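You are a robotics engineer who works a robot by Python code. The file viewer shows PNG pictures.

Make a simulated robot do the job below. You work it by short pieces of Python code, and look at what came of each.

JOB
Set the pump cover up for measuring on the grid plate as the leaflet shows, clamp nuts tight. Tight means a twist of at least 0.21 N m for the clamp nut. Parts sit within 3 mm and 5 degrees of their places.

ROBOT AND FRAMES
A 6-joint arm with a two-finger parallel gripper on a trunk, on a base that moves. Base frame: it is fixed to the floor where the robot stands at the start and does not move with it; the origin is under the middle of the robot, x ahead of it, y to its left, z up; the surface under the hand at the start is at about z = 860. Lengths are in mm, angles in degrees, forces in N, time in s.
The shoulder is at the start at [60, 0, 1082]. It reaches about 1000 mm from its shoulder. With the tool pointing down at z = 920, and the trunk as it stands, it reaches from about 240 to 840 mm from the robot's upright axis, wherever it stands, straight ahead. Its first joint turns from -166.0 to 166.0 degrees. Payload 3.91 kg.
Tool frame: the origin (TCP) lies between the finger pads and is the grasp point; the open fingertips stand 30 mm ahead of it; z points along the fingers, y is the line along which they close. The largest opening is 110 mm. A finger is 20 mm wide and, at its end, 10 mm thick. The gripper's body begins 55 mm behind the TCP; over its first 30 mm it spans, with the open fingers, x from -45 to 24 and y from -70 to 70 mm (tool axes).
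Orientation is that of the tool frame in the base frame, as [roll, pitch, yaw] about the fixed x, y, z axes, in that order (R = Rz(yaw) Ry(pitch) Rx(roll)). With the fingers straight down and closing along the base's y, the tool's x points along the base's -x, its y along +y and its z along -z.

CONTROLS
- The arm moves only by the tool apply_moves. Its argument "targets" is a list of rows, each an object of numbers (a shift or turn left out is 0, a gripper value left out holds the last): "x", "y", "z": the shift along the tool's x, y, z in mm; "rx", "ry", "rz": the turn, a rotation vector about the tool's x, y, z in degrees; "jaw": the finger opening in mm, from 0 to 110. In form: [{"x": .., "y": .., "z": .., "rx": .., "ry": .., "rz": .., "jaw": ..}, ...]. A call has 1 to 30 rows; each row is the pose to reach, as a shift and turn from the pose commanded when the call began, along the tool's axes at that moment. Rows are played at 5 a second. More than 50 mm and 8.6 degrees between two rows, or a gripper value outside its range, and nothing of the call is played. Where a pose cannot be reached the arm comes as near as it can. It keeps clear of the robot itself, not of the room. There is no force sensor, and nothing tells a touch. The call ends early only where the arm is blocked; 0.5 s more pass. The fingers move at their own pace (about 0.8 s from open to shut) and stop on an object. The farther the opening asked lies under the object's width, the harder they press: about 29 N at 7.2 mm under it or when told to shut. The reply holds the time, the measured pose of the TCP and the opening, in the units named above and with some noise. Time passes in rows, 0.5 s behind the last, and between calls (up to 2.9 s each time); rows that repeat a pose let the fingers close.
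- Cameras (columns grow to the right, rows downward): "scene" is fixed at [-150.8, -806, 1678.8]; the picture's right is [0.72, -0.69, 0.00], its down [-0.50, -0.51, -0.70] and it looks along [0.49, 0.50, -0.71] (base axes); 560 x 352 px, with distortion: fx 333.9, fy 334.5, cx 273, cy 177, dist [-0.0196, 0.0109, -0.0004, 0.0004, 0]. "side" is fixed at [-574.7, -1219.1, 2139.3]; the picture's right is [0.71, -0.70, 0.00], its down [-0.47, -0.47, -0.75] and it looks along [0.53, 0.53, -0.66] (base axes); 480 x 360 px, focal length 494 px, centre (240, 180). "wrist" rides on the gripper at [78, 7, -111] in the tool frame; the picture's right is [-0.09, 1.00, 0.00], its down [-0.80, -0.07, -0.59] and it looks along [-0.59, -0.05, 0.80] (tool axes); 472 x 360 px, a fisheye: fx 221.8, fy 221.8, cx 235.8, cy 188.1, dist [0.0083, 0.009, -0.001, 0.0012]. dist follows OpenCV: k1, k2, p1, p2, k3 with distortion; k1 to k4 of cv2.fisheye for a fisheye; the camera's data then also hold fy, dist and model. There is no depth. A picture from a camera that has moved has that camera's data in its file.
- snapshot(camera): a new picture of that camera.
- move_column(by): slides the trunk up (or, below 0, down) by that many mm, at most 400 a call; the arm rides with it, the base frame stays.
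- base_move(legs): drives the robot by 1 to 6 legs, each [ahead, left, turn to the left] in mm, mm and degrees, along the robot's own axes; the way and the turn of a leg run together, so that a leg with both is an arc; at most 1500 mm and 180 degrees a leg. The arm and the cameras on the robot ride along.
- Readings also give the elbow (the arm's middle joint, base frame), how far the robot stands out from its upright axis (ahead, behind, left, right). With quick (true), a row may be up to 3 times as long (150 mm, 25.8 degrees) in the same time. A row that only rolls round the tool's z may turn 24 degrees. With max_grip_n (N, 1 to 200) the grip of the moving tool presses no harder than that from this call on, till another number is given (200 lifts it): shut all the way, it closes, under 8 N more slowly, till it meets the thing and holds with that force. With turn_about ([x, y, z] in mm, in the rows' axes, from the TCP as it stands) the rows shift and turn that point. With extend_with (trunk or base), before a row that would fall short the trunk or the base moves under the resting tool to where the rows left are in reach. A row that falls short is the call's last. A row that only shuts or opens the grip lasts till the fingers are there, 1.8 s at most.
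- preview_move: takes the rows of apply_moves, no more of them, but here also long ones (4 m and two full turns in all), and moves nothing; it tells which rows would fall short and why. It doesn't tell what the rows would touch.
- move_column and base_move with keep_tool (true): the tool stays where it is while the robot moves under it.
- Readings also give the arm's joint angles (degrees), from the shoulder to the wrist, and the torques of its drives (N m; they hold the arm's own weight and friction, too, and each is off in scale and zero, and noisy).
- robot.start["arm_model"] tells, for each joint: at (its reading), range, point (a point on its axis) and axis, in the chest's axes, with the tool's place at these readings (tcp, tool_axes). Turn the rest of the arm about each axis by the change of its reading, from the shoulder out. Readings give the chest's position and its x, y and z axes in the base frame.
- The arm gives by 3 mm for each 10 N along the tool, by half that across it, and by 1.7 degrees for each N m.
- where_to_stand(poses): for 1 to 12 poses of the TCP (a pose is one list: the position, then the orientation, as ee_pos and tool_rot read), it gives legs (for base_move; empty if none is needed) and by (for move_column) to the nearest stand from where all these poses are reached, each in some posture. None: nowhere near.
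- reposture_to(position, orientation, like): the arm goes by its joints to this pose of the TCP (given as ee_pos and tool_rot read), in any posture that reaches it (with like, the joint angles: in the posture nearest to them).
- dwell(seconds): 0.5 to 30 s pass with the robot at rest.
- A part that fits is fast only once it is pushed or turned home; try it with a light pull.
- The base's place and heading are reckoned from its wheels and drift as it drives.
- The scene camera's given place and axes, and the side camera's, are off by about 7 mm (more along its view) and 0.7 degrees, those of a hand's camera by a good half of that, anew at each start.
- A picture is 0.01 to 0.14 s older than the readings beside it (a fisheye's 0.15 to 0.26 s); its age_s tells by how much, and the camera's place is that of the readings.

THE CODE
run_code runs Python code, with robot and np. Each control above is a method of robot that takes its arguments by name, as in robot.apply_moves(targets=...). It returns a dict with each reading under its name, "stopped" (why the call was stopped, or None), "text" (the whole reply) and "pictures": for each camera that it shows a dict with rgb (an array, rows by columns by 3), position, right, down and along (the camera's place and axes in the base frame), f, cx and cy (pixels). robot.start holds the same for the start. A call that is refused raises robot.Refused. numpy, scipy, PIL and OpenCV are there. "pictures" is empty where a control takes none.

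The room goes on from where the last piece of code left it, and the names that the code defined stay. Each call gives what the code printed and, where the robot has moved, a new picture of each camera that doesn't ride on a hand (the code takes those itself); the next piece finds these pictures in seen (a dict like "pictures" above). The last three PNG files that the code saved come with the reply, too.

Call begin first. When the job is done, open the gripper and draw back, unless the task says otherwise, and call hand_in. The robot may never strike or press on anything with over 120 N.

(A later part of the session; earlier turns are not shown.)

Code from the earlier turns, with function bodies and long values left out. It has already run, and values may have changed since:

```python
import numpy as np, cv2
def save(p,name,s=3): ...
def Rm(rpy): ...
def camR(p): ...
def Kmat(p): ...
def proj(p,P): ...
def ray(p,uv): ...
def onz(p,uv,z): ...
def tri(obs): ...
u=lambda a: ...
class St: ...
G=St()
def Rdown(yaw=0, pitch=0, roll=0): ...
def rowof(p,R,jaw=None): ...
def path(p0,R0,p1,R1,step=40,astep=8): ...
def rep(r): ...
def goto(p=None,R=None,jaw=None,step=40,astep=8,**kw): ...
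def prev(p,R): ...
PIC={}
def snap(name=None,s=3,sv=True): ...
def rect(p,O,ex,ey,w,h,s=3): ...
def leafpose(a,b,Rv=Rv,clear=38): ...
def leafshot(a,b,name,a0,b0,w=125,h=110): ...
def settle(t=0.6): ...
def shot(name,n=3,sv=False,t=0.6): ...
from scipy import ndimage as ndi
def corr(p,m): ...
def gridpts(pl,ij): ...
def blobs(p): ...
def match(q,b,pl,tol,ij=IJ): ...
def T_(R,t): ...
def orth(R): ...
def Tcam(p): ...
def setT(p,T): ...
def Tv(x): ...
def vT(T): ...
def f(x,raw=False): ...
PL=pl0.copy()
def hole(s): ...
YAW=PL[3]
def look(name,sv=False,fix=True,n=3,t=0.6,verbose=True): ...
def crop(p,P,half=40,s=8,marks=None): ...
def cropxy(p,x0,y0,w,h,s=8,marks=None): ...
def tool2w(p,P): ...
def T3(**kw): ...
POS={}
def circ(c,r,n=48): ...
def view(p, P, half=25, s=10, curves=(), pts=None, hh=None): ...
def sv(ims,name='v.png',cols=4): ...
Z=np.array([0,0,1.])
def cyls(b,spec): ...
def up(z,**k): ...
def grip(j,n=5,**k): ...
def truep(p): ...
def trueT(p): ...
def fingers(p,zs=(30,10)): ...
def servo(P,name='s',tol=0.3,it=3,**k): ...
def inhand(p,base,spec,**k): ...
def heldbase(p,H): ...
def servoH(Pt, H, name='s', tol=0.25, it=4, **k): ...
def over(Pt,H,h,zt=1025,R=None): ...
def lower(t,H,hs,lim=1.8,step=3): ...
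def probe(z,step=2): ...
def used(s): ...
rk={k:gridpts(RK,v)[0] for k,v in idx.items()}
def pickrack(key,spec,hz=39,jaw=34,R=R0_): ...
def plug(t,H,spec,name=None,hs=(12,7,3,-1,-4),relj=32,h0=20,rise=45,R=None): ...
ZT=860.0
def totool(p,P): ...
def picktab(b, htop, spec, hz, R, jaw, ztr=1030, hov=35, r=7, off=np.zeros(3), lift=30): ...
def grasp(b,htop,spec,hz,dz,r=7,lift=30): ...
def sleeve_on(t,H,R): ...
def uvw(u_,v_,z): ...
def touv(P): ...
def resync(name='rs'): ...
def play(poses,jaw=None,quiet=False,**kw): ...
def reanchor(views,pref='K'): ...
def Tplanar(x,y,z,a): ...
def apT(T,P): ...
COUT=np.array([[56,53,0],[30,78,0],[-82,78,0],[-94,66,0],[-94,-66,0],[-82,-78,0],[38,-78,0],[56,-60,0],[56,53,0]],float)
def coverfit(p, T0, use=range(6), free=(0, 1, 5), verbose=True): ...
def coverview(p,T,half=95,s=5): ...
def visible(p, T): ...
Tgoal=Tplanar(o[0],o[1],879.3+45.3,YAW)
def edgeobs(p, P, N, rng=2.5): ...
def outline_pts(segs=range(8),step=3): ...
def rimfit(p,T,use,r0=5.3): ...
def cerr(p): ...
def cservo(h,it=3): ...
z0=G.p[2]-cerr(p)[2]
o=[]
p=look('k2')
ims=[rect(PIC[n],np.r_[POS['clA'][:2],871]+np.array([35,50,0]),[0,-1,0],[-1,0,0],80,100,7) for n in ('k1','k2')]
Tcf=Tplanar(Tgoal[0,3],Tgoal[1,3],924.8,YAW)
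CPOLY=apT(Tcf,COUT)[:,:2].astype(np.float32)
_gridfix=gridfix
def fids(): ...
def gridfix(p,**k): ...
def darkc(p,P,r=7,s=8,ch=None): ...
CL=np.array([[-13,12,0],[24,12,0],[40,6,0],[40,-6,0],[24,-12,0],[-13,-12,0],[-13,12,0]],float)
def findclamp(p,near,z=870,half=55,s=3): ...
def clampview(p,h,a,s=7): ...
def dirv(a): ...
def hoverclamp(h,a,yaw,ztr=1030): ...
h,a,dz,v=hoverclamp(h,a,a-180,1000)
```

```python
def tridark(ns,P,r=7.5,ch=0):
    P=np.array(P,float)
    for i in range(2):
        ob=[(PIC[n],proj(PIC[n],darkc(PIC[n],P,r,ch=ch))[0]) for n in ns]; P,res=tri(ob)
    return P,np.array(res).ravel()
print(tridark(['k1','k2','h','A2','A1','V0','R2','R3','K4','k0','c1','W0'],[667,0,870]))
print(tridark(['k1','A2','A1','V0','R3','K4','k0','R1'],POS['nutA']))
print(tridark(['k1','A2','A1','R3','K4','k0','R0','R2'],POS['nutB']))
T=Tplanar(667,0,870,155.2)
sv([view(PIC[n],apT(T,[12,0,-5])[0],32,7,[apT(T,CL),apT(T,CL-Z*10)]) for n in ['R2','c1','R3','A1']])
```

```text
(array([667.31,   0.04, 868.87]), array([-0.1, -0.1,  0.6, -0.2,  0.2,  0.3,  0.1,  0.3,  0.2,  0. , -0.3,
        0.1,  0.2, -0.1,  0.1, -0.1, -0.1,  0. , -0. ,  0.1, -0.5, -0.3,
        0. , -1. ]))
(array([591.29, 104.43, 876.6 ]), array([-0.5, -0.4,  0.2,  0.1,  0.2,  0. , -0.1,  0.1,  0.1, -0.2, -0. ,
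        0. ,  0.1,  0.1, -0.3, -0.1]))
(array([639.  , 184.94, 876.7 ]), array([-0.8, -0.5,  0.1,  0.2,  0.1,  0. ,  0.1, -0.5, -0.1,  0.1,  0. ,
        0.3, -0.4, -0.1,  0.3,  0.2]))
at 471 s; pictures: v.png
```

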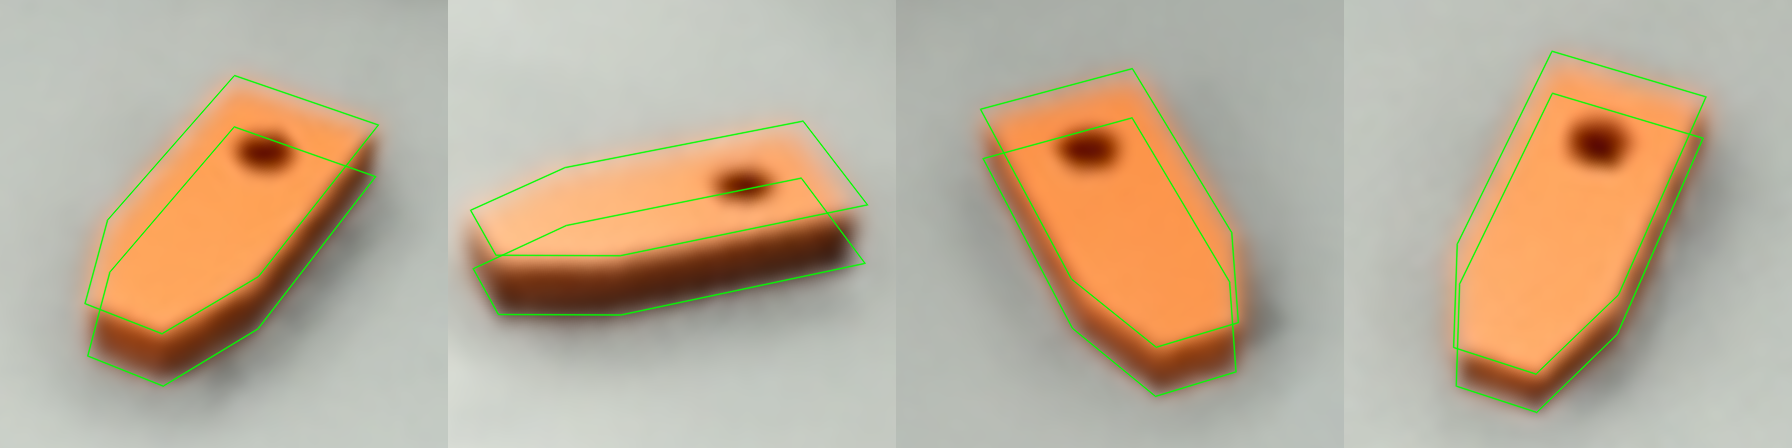

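```python
CT=9.0
def graspclamp(h,a,dz,zt=891.8):
    up(900-dz,step=6,quiet=True); up(zt-dz,step=3,quiet=True); p0=look('g0'); print('tq',G.last['joint torques'],'true z',truep(p0)[2],G.last['ee_pos'])
    grip(30,n=3); grip(0); p1=look('g1')
    hh=darkc(p1,np.r_[h[:2],ZT+CT],7.5,ch=0); H=totool(p1,hh-Z*CT); print('base in tool',H)
    up(G.p[2]+8,step=4,quiet=True); up(G.p[2]+25,step=10,quiet=True); p3=look('g3')
    hh3=darkc(p3,heldbase(p3,H)+Z*CT,7.5,ch=0); H2=totool(p3,hh3-Z*CT); print('lifted',H2)
    return H2,[clampview(p1,hh,a),clampview(p3,hh3,a)]
H,vs=graspclamp(h,a,dz); sv(vs)
```

```text
no fix 2
tq [0.07, -26.11, -0.22, -6.57, -0.79, 0.0, 0.02] true z 891.8258226740292 [660.6, 2.5, 893.7]
jaw 30 -> 29.9
jaw 0 -> 23.1
no fix 2
base in tool [-7.4   0.52 31.83]
grid n 6 rms 0.07 tcp err [-0.28 -0.22 -0.2 ] ang [0.24 0.15 0.04]
lifted [-8.51  0.54 31.82]
at 479 s; pictures: scene, side, v.png
```

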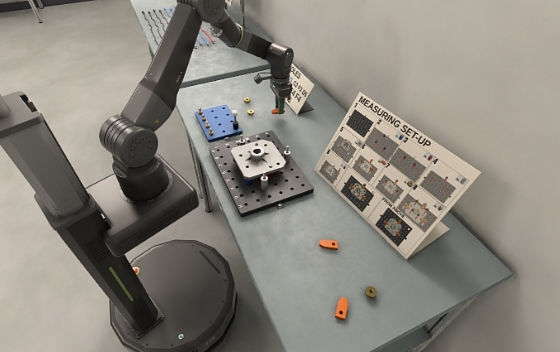

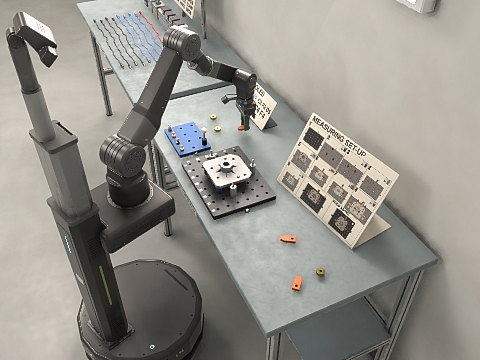

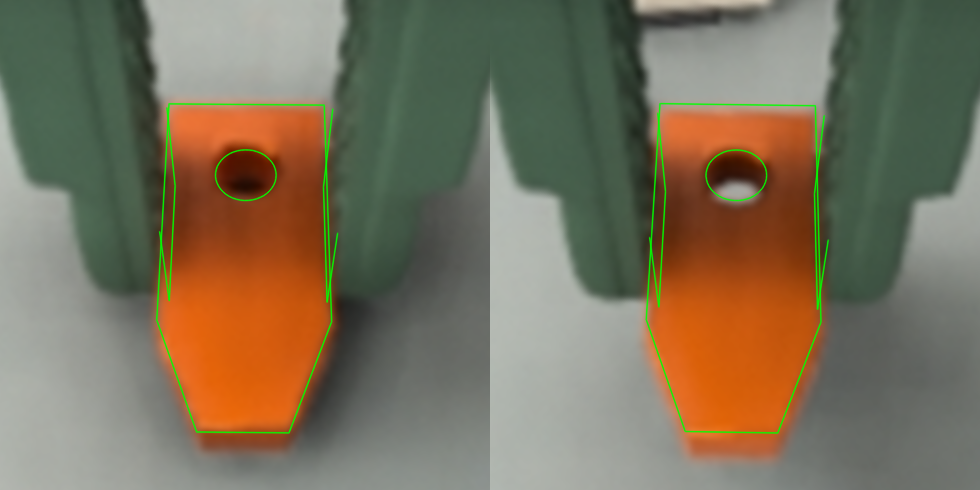

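```python
def clamp_on(k,H,yaw,via=None):
    t=hole(k)+Z*45.5; up(1020,quiet=True)
    over(t,H,34,zt=1020,R=Rdown(yaw)); p=servoH(t+Z*34,H,tol=.35)
    aa=yaw+(180 if H[0]<0 else 0)
    vs=[clampview(p,heldbase(p,H)+Z*CT,aa,6)]
    o=lower(t,H,[28,25,22,17,10,4,0,-2.5],step=3)
    vs+=[clampview(q,heldbase(q,H)+Z*CT,aa,6) for q in o[-2:]]
    return t,o[-1],vs
H=np.array([-7.7,0.55,32.2])
t,p,vs=clamp_on('E6',H,YAW); sv(vs); save(p,'w.png',2)
```

```text
grid n 14 rms 0.11 tcp err [-0.74 -0.16  0.15] ang [-0.21 -0.11 -0.23]
grid n 12 rms 0.12 tcp err [-0.52  0.18  0.31] ang [-0.17 -0.12 -0.22]
grid n 14 rms 0.11 tcp err [-0.71  0.03 -0.59] ang [-0.2  -0.11 -0.22]
left [0.2  0.17 0.57]
h 28.0 base [ 0.47 -0.18 28.77] n 12 ang [-0.17 -0.12 -0.23] tq [-19.06  -6.34  -0.8    0.01   0.05] open 23.1
h 25.0 base [ 0.43 -0.68 25.3 ] n 9 ang [-0.1  -0.13 -0.2 ] tq [-18.7   -6.21  -0.84   0.     0.06] open 23.1
h 22.0 base [ 0.22 -0.41 22.71] n 9 ang [-0.14 -0.16 -0.22] tq [-19.04  -6.14  -0.78  -0.01   0.03] open 23.1
h 17.0 base [ 0.27 -0.62 17.75] n 9 ang [-0.2  -0.2  -0.24] tq [-19.27  -6.27  -0.77   0.03   0.03] open 23.1
h 10.0 base [ 0.2  -0.27 10.48] n 9 ang [-0.25 -0.25 -0.24] tq [-19.69  -5.97  -0.74  -0.01   0.01] open 23.1
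h 4.0 base [ 0.14 -0.45  4.35] n 9 ang [-0.3  -0.3  -0.26] tq [-19.27  -6.07  -0.76   0.03   0.03] open 23.1
h 0.0 base [-0.08 -0.54  0.43] n 8 ang [-0.12 -0.16 -0.22] tq [-19.12  -5.82  -0.75  -0.02   0.02] open 23.1
h -2.5 base [-0.01 -0.43  0.19] n 8 ang [-0.15 -0.14 -0.21] tq [-17.72  -5.13  -0.51  -0.18   0.04] open 23.1
resisting
at 497 s; pictures: scene, side, v.png, w.png
```

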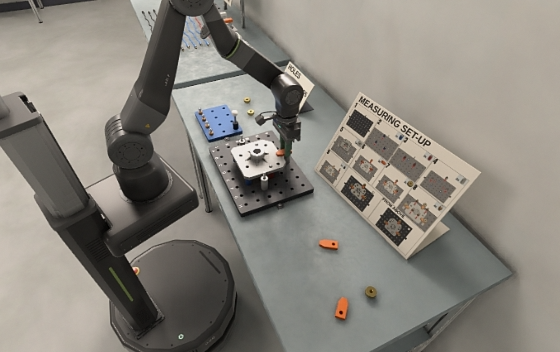

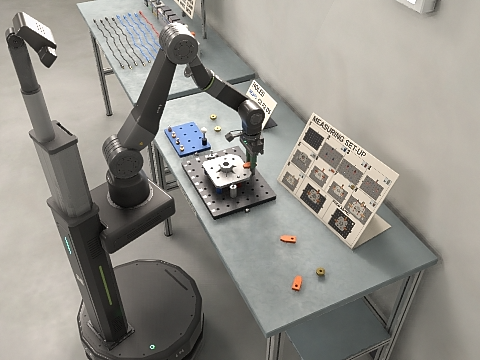

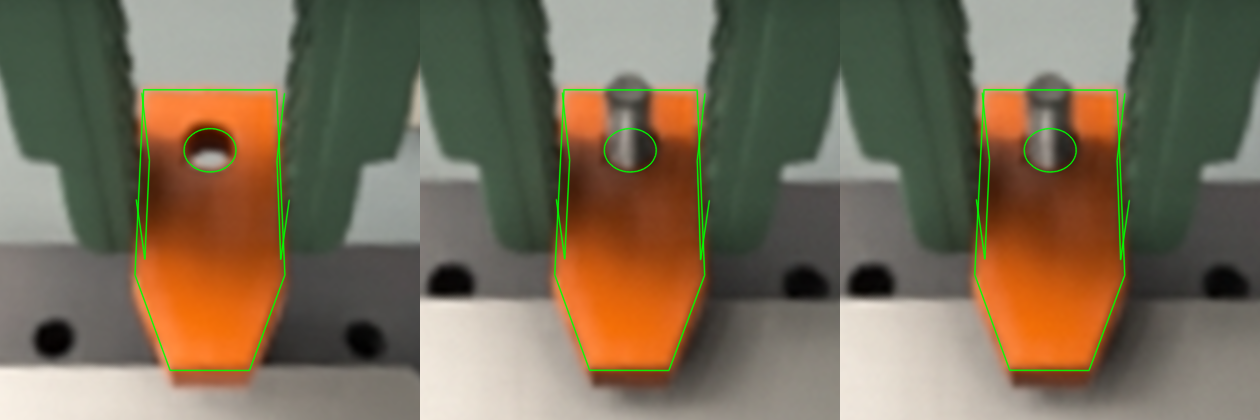

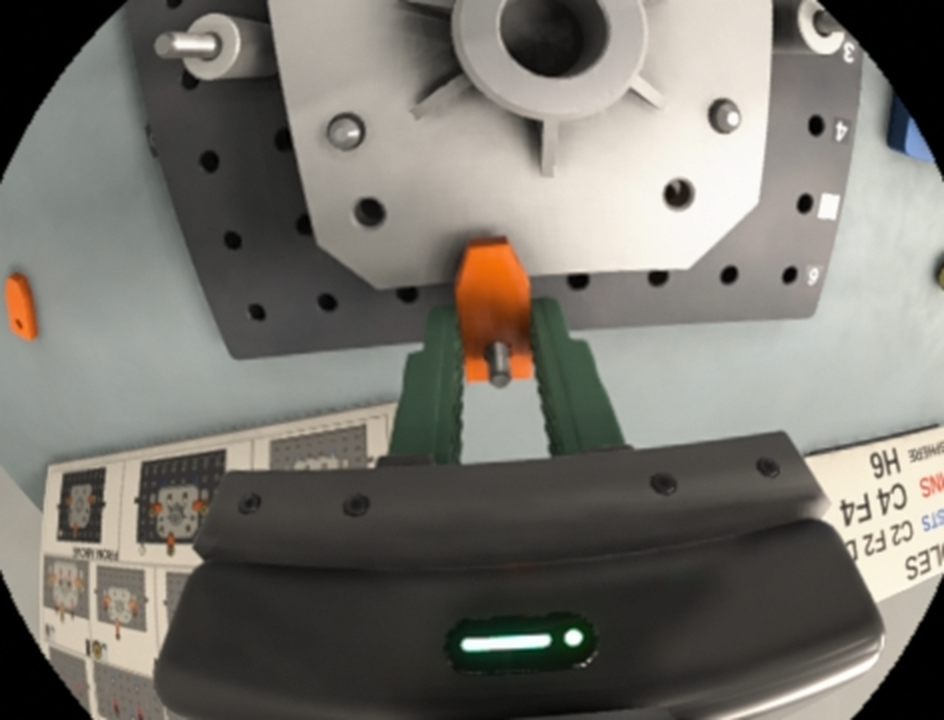

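```python
def relclamp(k,aa):
    t=hole(k)+Z*45.5
    up(G.p[2]+2,quiet=True); grip(40); up(G.p[2]+40,step=8,quiet=True); p=look('a')
    return clampview(p,t+Z*CT,aa,8)
va=relclamp('E6',YAW+180); up(1040,quiet=True)
goto([400,-330,1040],quiet=True); goto([330,-520,1020],Rdown(-45),quiet=True); p=look('m0',sv=True)
hB,aB=findclamp(p,[335,-535],869); print(hB,aB)
goto([250,-660,1020],Rdown(-80),quiet=True); p=look('m1',sv=True)
hC,aC=findclamp(p,[210,-675],869); print(hC,aC); print(G.last['joint angles'])
sv([va,clampview(PIC['m0'],hB,aB,8),clampview(p,hC,aC,8)])
```

```text
jaw 40 -> 40.4
grid n 14 rms 0.12 tcp err [-0.15 -0.92 -0.54] ang [-0.12 -0.05 -0.2 ]
grid n 7 rms 0.19 tcp err [-0.77 -0.92 -0.44] ang [-0.02  0.1  -0.02]
[ 345.45 -543.7   869.  ] 128.25809074822118
no fix 0
[ 207.14 -682.8   869.  ] 28.17870225132468
[68.6, 57.6, 0.0, 45.2, 0.0, 76.8, 11.5]
at 509 s; pictures: scene, side, m0.png, m1.png, v.png
```

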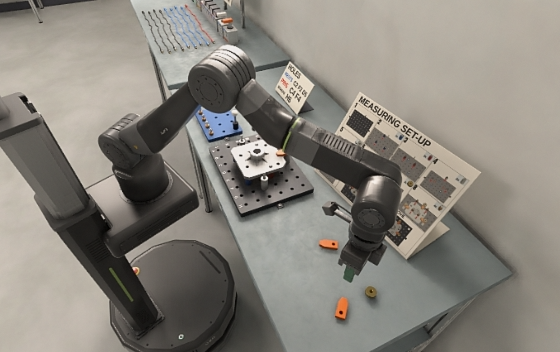

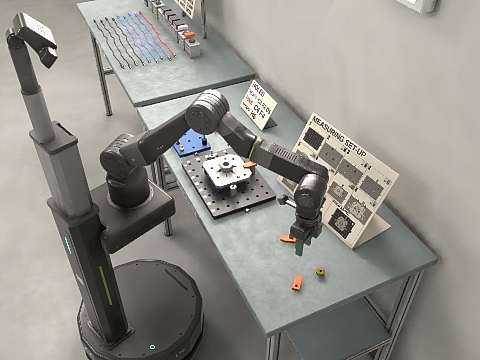

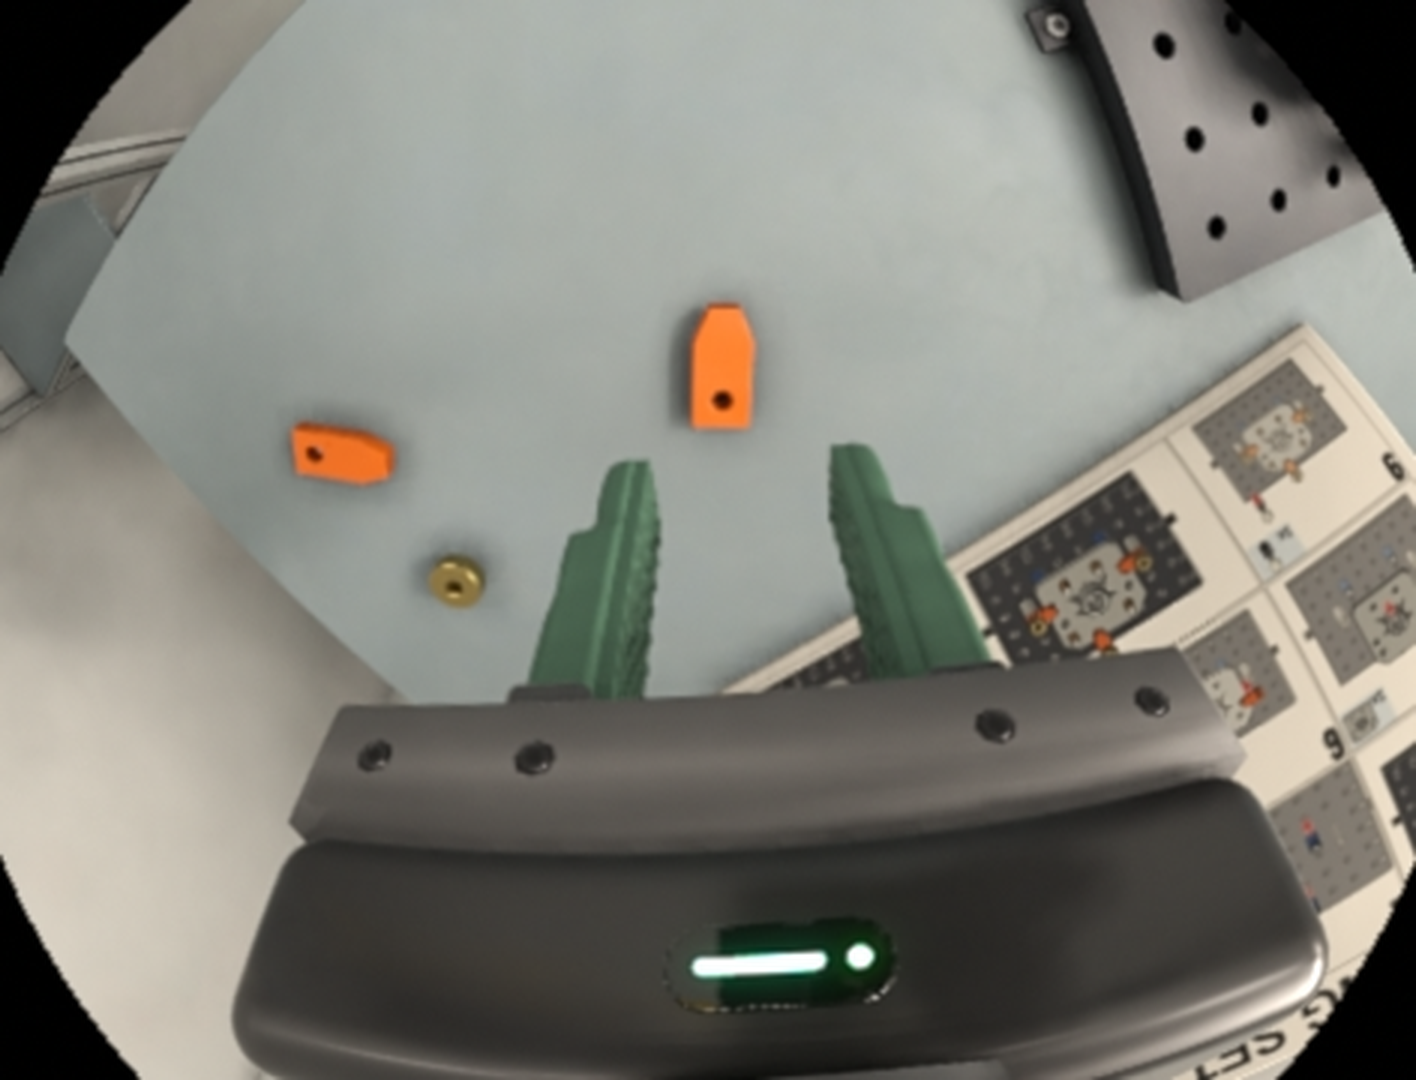

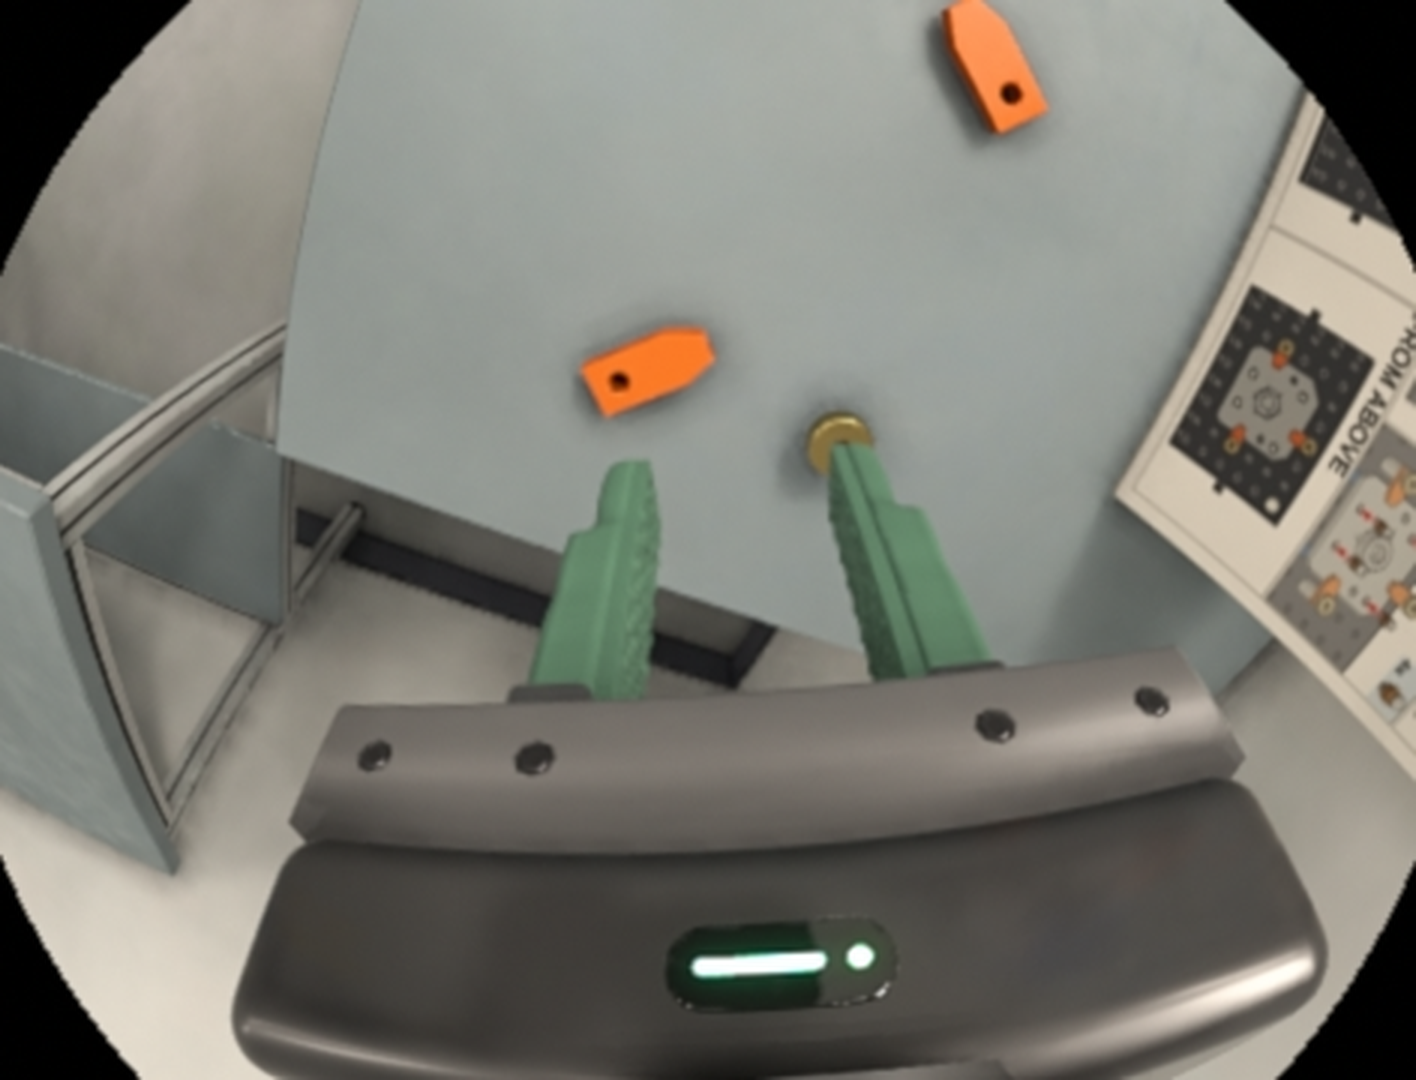

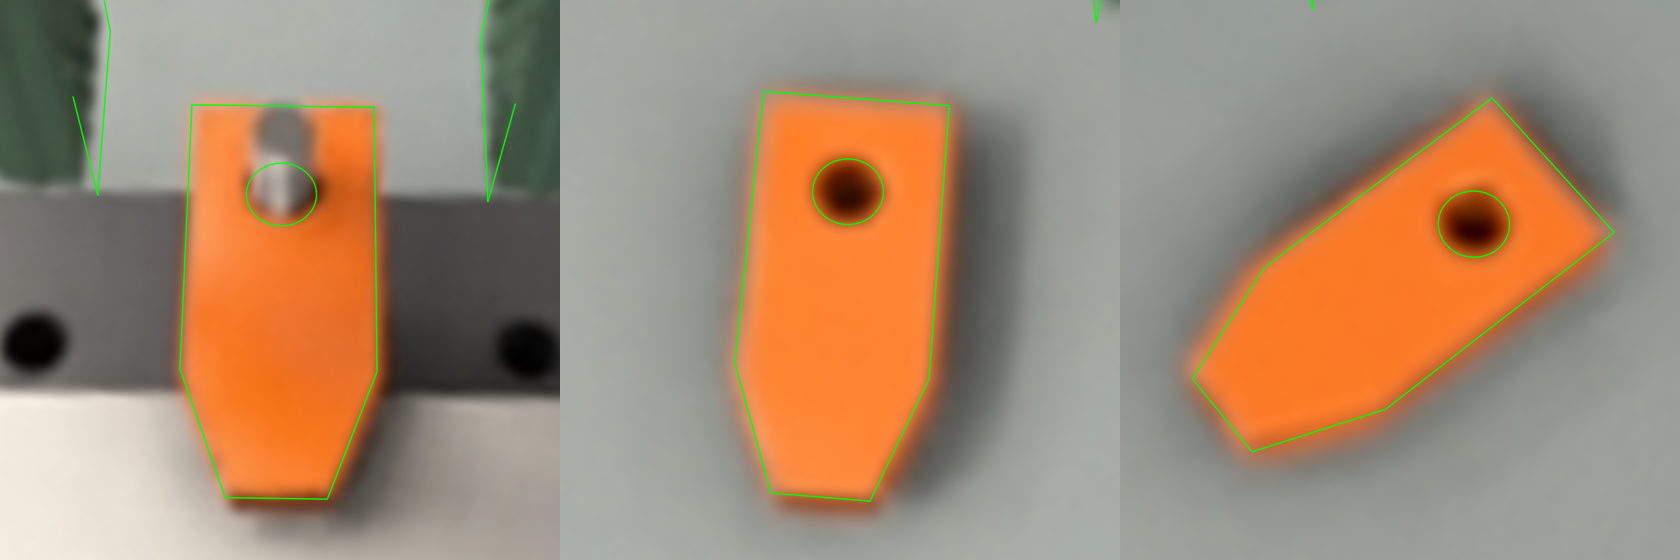

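```python
def findclamp_(p,near,z=869,**k): return _fc(p,near,z,**k)
_fc=findclamp; findclamp=findclamp_
h,a,dz,v=hoverclamp(hC,aC,aC-180,1000); print(G.last['ee_pos'],G.p)
H,vs=graspclamp(h,a,dz); sv([v]+vs)
```

```text
no fix 0
clamp [ 206.58 -682.85  869.  ] 27.49935042380643 was [ 207.14 -682.8   869.  ] 28.17870225132468
[210.3, -677.0, 918.6] [ 212.52 -679.09  918.  ]
no fix 0
tq [0.04, -30.27, -0.12, -8.01, -0.89, -0.01, 0.01] true z 891.8000000000001 [209.7, -677.0, 892.2]
jaw 30 -> 30.4
jaw 0 -> 23.3
no fix 0
base in tool [-6.67 -2.98 31.8 ]
no fix 0
lifted [-6.68 -7.95 31.8 ]
at 523 s; pictures: scene, side, v.png
```

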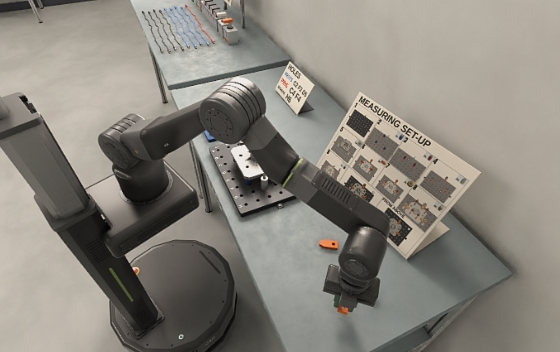

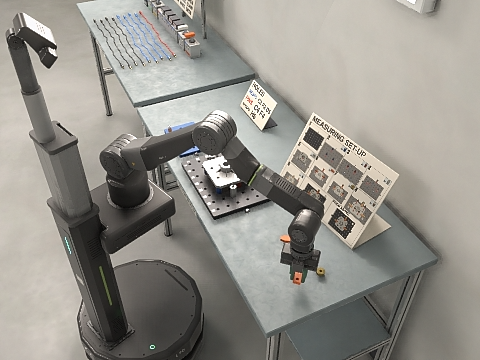

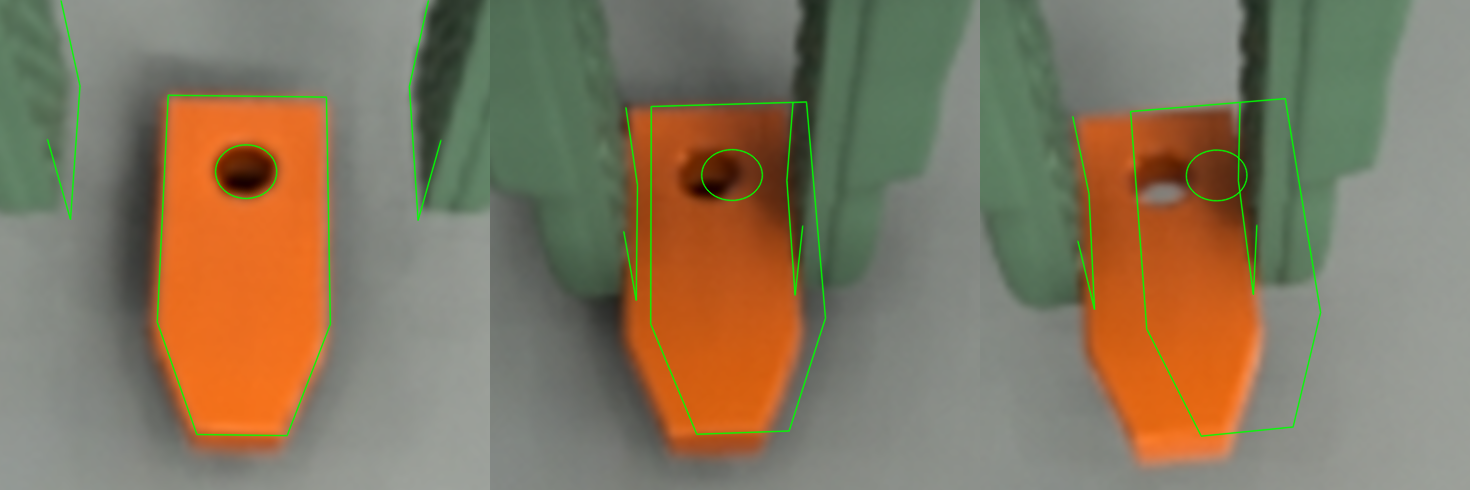

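```python
H=np.array([-6.7,0.55,32.2])
def clamp_hover(k,H,yaw):
    t=hole(k)+Z*45.5; up(1020,quiet=True)
    over(t,H,34,zt=1020,R=Rdown(yaw)); p=servoH(t+Z*34,H,tol=.35)
    return t,clampview(p,heldbase(p,H)+Z*CT,yaw+180,12)
up(1020,quiet=True); goto([320,-420,1025],Rdown(YAW-90),quiet=True)
t,v=clamp_hover('G3',H,YAW-90)
q=PIC['d']
sv([v,clampview(q,heldbase(q,np.array([-7.7,.55,32.2]))+Z*CT,YAW+180,12)]); save(PIC['s'],'w.png',2)
```

```text
grid n 8 rms 0.12 tcp err [-0.53  0.39 -0.38] ang [ 0.1  -0.2  -0.11]
grid n 8 rms 0.10 tcp err [-0.36  0.02  0.04] ang [ 0.12 -0.19 -0.11]
grid n 8 rms 0.09 tcp err [-0.05  0.39 -0.06] ang [ 0.11 -0.27 -0.08]
grid n 8 rms 0.09 tcp err [ 0.26  0.71 -0.09] ang [ 0.13 -0.28 -0.09]
left [-0.32 -0.33  0.11]
at 533 s; pictures: scene, side, v.png, w.png
```

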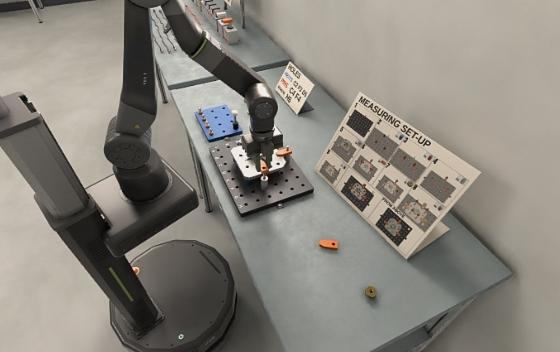

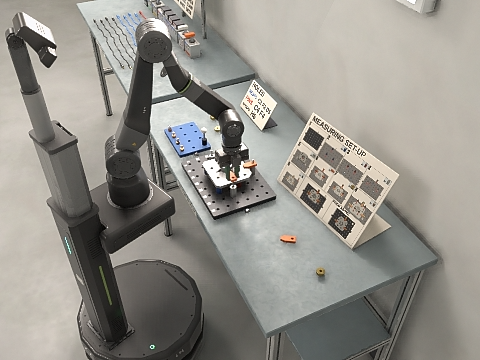

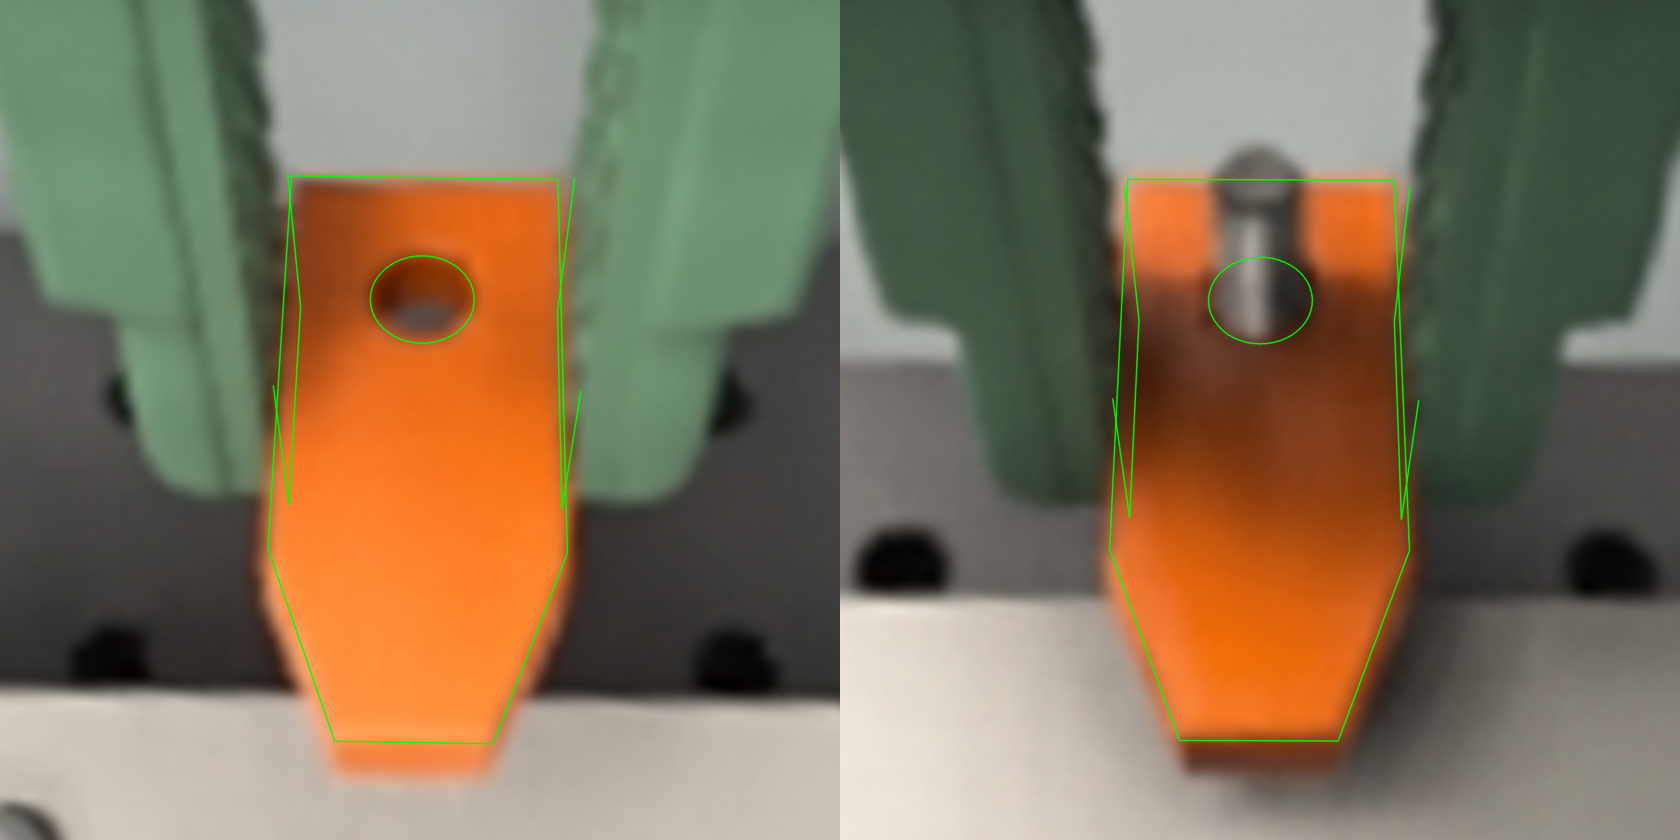

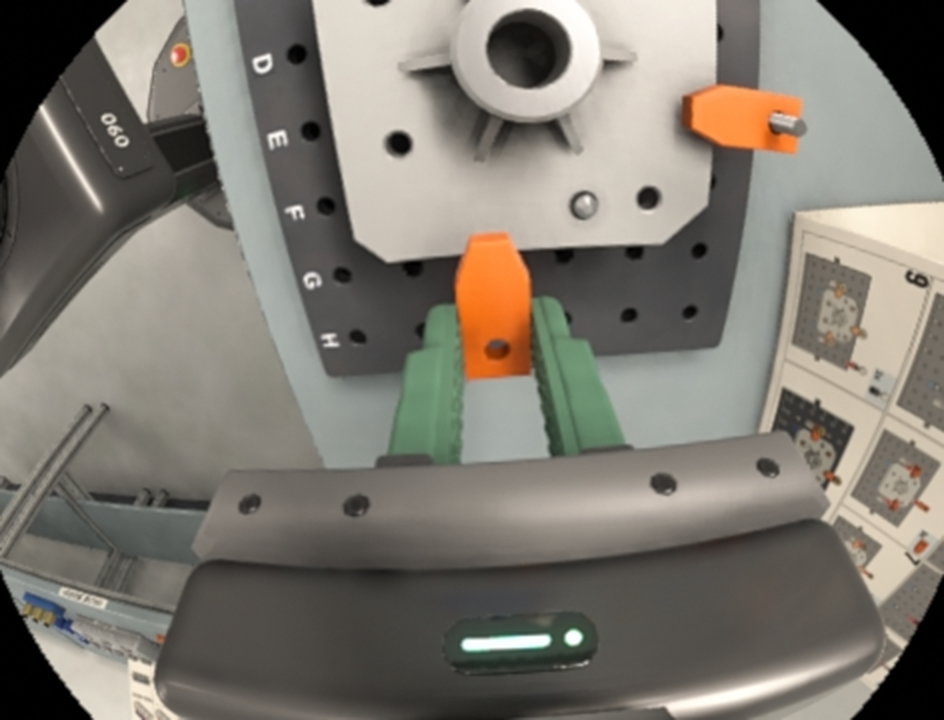

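```python
def clamp_down(k,t,H,yaw):
    o=lower(t,H,[28,25,22,17,10,4,0,-2.5],step=3); p=o[-1]; e=heldbase(p,H)-t
    vs=[clampview(p,heldbase(p,H)+Z*CT,yaw+180,7)]
    if e[2]>1.6: print('NOT DOWN'); up(G.p[2]+6,step=3); return False,vs
    vs.append(relclamp(k,yaw+180)); return True,vs
ok,vs=clamp_down('G3',t,H,YAW-90)
if ok:
    up(1030,quiet=True); goto([340,-420,1030],Rdown(-60),quiet=True)
    h,a,dz,v=hoverclamp(hB,aB,aB-180,1000)
    H,v2=graspclamp(h,a,dz); vs+=[v]+v2
sv(vs,cols=3)
```

```text
h 28.0 base [-0.15  0.43 28.07] n 8 ang [ 0.08 -0.27 -0.1 ] tq [-14.77  -5.57  -0.7    0.03   0.06] open 23.3
h 25.0 base [-0.31  0.08 24.94] n 8 ang [ 0.05 -0.27 -0.08] tq [-14.35  -4.61  -0.47   0.15   0.03] open 23.3
h 22.0 base [-0.24 -0.4  22.18] n 8 ang [ 0.09 -0.29 -0.09] tq [-14.53  -4.38  -0.42   0.34   0.04] open 23.3
h 17.0 base [-0.2  -0.35 17.07] n 8 ang [ 0.1  -0.23 -0.09] tq [-14.59  -5.43  -0.54   0.05   0.04] open 23.3
h 10.0 base [-0.37 -0.21 10.46] n 8 ang [ 0.05 -0.25 -0.09] tq [-15.64  -5.09  -0.65  -0.04   0.  ] open 23.3
h 4.0 base [-0.5  -0.41  4.3 ] n 8 ang [ 0.18 -0.46 -0.06] tq [-14.88  -3.71  -0.36   0.41   0.03] open 23.3
h 0.0 base [-0.43 -0.15  0.88] n 8 ang [ 0.08 -0.32 -0.04] tq [-14.81  -4.18  -0.09   0.13   0.02] open 23.3
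h -2.5 base [-0.39 -0.06  0.75] n 8 ang [ 0.16 -0.38 -0.01] tq [-13.01  -3.43   0.09   0.07   0.03] open 23.3
resisting
jaw 40 -> 40.4
grid n 8 rms 0.11 tcp err [-0.15  0.53  0.14] ang [ 0.24 -0.25 -0.08]
no fix 0
clamp [ 345.35 -543.8   869.  ] 128.03194932063573 was [ 345.45 -543.7   869.  ] 128.25809074822118
no fix 0
tq [-0.09, -26.27, -0.28, -6.6, -0.81, 0.02, 0.04] true z 891.8000000000001 [339.5, -537.2, 891.3]
jaw 30 -> 30.4
jaw 0 -> 23.1
no fix 0
base in tool [-7.16  0.56 31.8 ]
no fix 0
lifted [-8.15  0.32 31.8 ]
at 562 s; pictures: scene, side, v.png
```

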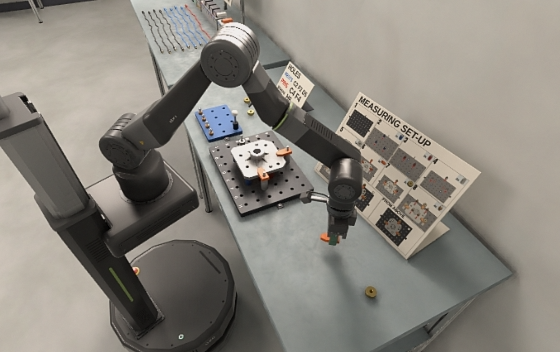

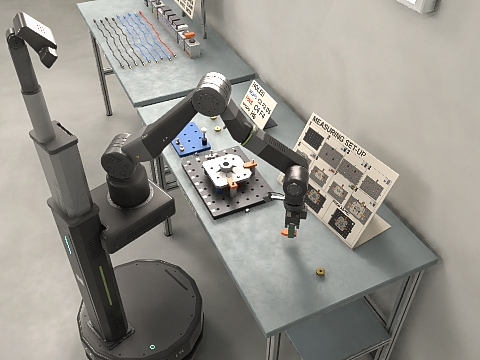

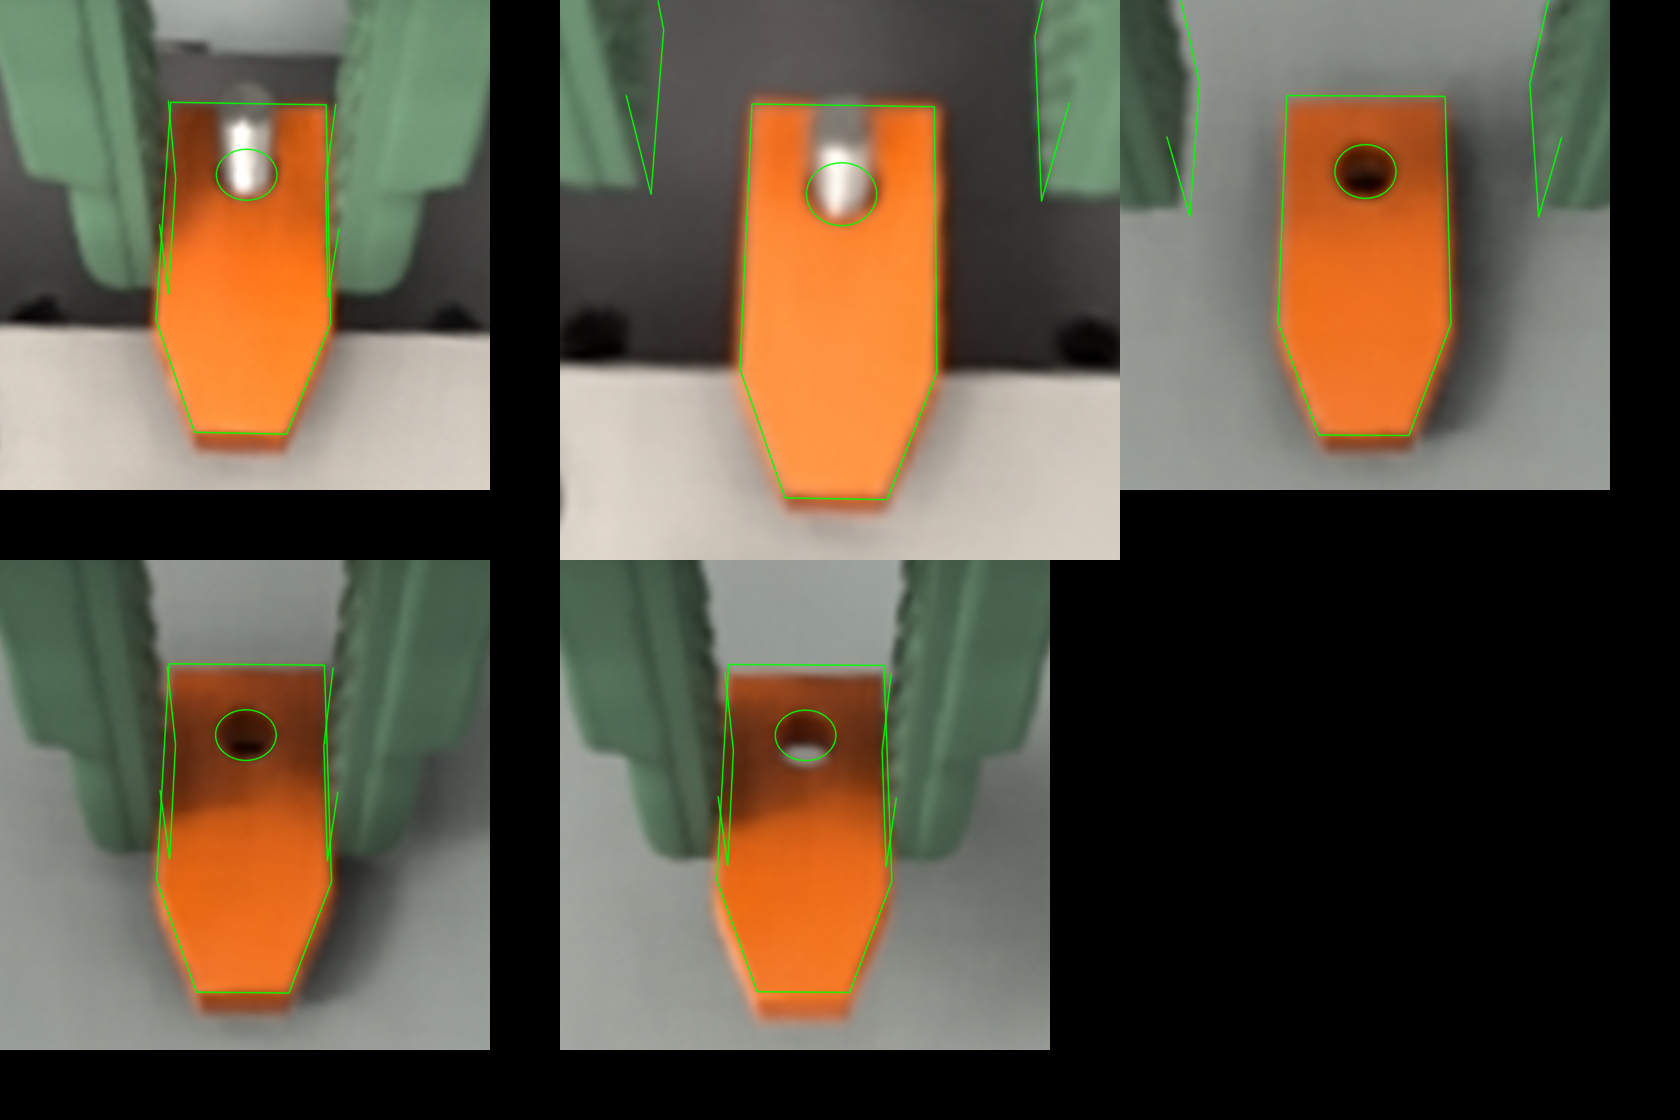

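```python
H=np.array([-7.1,0.55,32.1])
up(1030,quiet=True); goto([380,-300,1035],Rdown(0),quiet=True); goto([400,-100,1035],Rdown(YAW+90),quiet=True)
t,v=clamp_hover('B3',H,YAW+90); sv([v]); save(PIC['s'],'w.png',2)
```

```text
grid n 9 rms 0.13 tcp err [ 0.38 -0.33 -1.01] ang [ 0.02  0.16 -0.05]
left [-0.3   0.32  1.01]
at 571 s; pictures: scene, side, v.png, w.png
```

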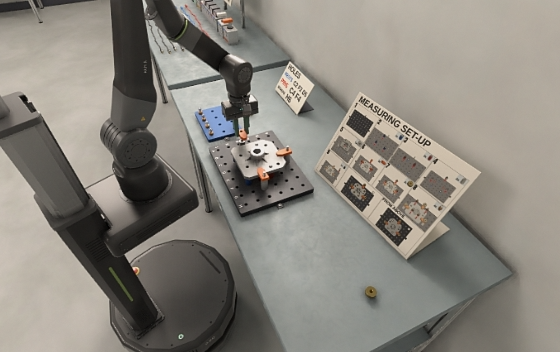

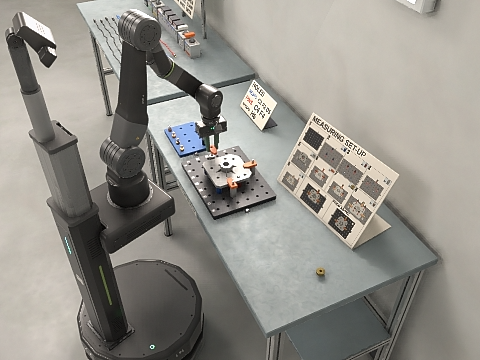

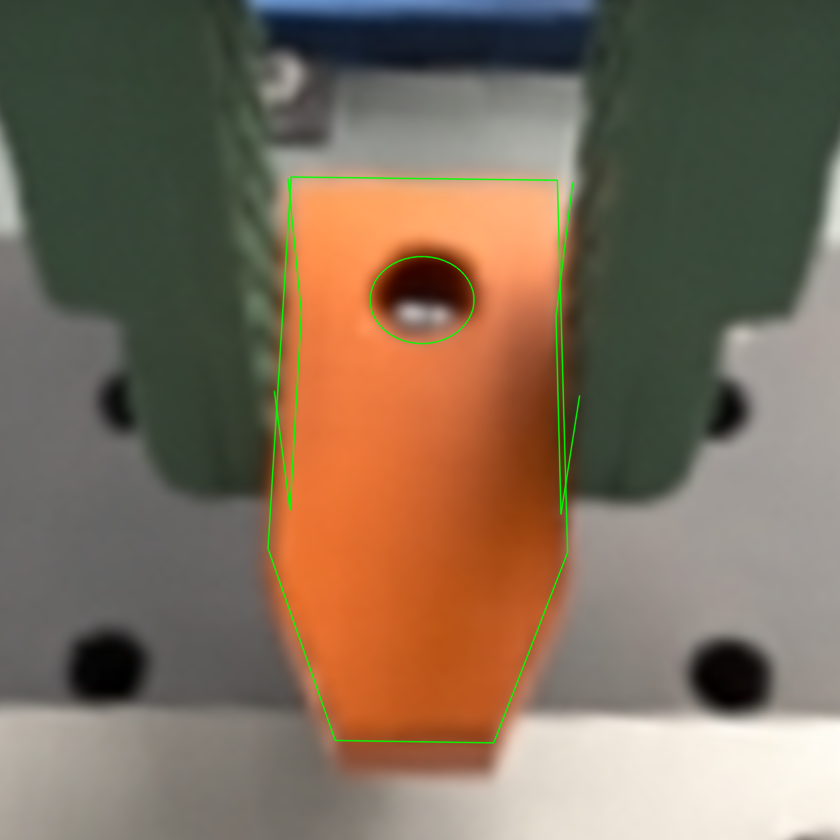

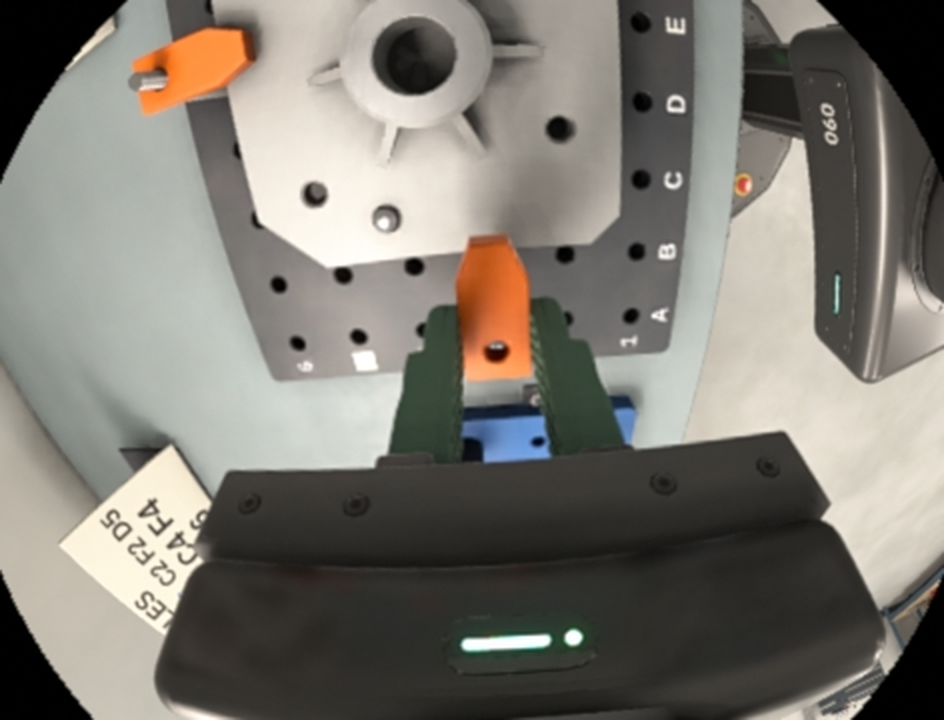

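```python
ok,vs=clamp_down('B3',t,H,YAW+90); sv(vs,'v0.png')
print(tridark(['m0','V1','A0','C0','k0','K4'],POS['nutC']))
NUT=[(0,14),(17,14),(17,4)]
ims=[]
for n,k in [('R1','nutA'),('R2','nutB'),('R0','nutB'),('k1','nutB'),('m0','nutC'),('V1','nutC'),('A0','nutC'),('m1','nutC')]:
    b=np.r_[POS[k][:2],860]; ims.append(view(PIC[n],b+Z*9,22,9,[]))
sv(ims)
```

```text
h 28.0 base [-0.3   0.15 28.25] n 9 ang [ 0.02  0.1  -0.08] tq [-13.36  -5.28  -0.69   0.05   0.04] open 23.1
h 25.0 base [ 0.32 -0.04 25.77] n 9 ang [ 0.    0.1  -0.09] tq [-13.82  -5.35  -0.7    0.04   0.03] open 23.1
h 22.0 base [-0.44 -0.11 22.17] n 9 ang [-0.04  0.09 -0.07] tq [-13.94  -5.02  -0.69  -0.01   0.02] open 23.1
h 17.0 base [ 0.19  0.23 17.36] n 8 ang [-0.22  0.18 -0.07] tq [-13.91  -5.27  -0.52  -0.1    0.02] open 23.1
h 10.0 base [ 0.21  0.13 10.51] n 8 ang [-0.24  0.17 -0.1 ] tq [-14.41  -4.69  -0.49  -0.22   0.05] open 23.1
h 4.0 base [ 0.41 -0.04  4.  ] n 9 ang [-0.24  0.26 -0.07] tq [-14.61  -5.91  -0.7   -0.53   0.06] open 23.1
h 0.0 base [0.39 0.24 0.84] n 8 ang [-0.19  0.24 -0.07] tq [-14.09  -5.46  -0.72  -0.5    0.06] open 23.1
h -2.5 base [0.26 0.39 0.74] n 7 ang [-0.1   0.07 -0.03] tq [-11.6   -4.1   -0.41  -0.6    0.03] open 23.1
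resisting
jaw 40 -> 40.2
grid n 9 rms 0.10 tcp err [-0.02  0.08 -0.89] ang [ 0.02  0.14 -0.07]
(array([ 301.49, -700.51,  877.39]), array([ 0.3, -0.4, -0.2, -1.1, -0.8, -0.4, -0.9, -0.2, -0.4, -0.1,  1.7,
        1.6]))
at 585 s; pictures: scene, side, v0.png, v.png
```

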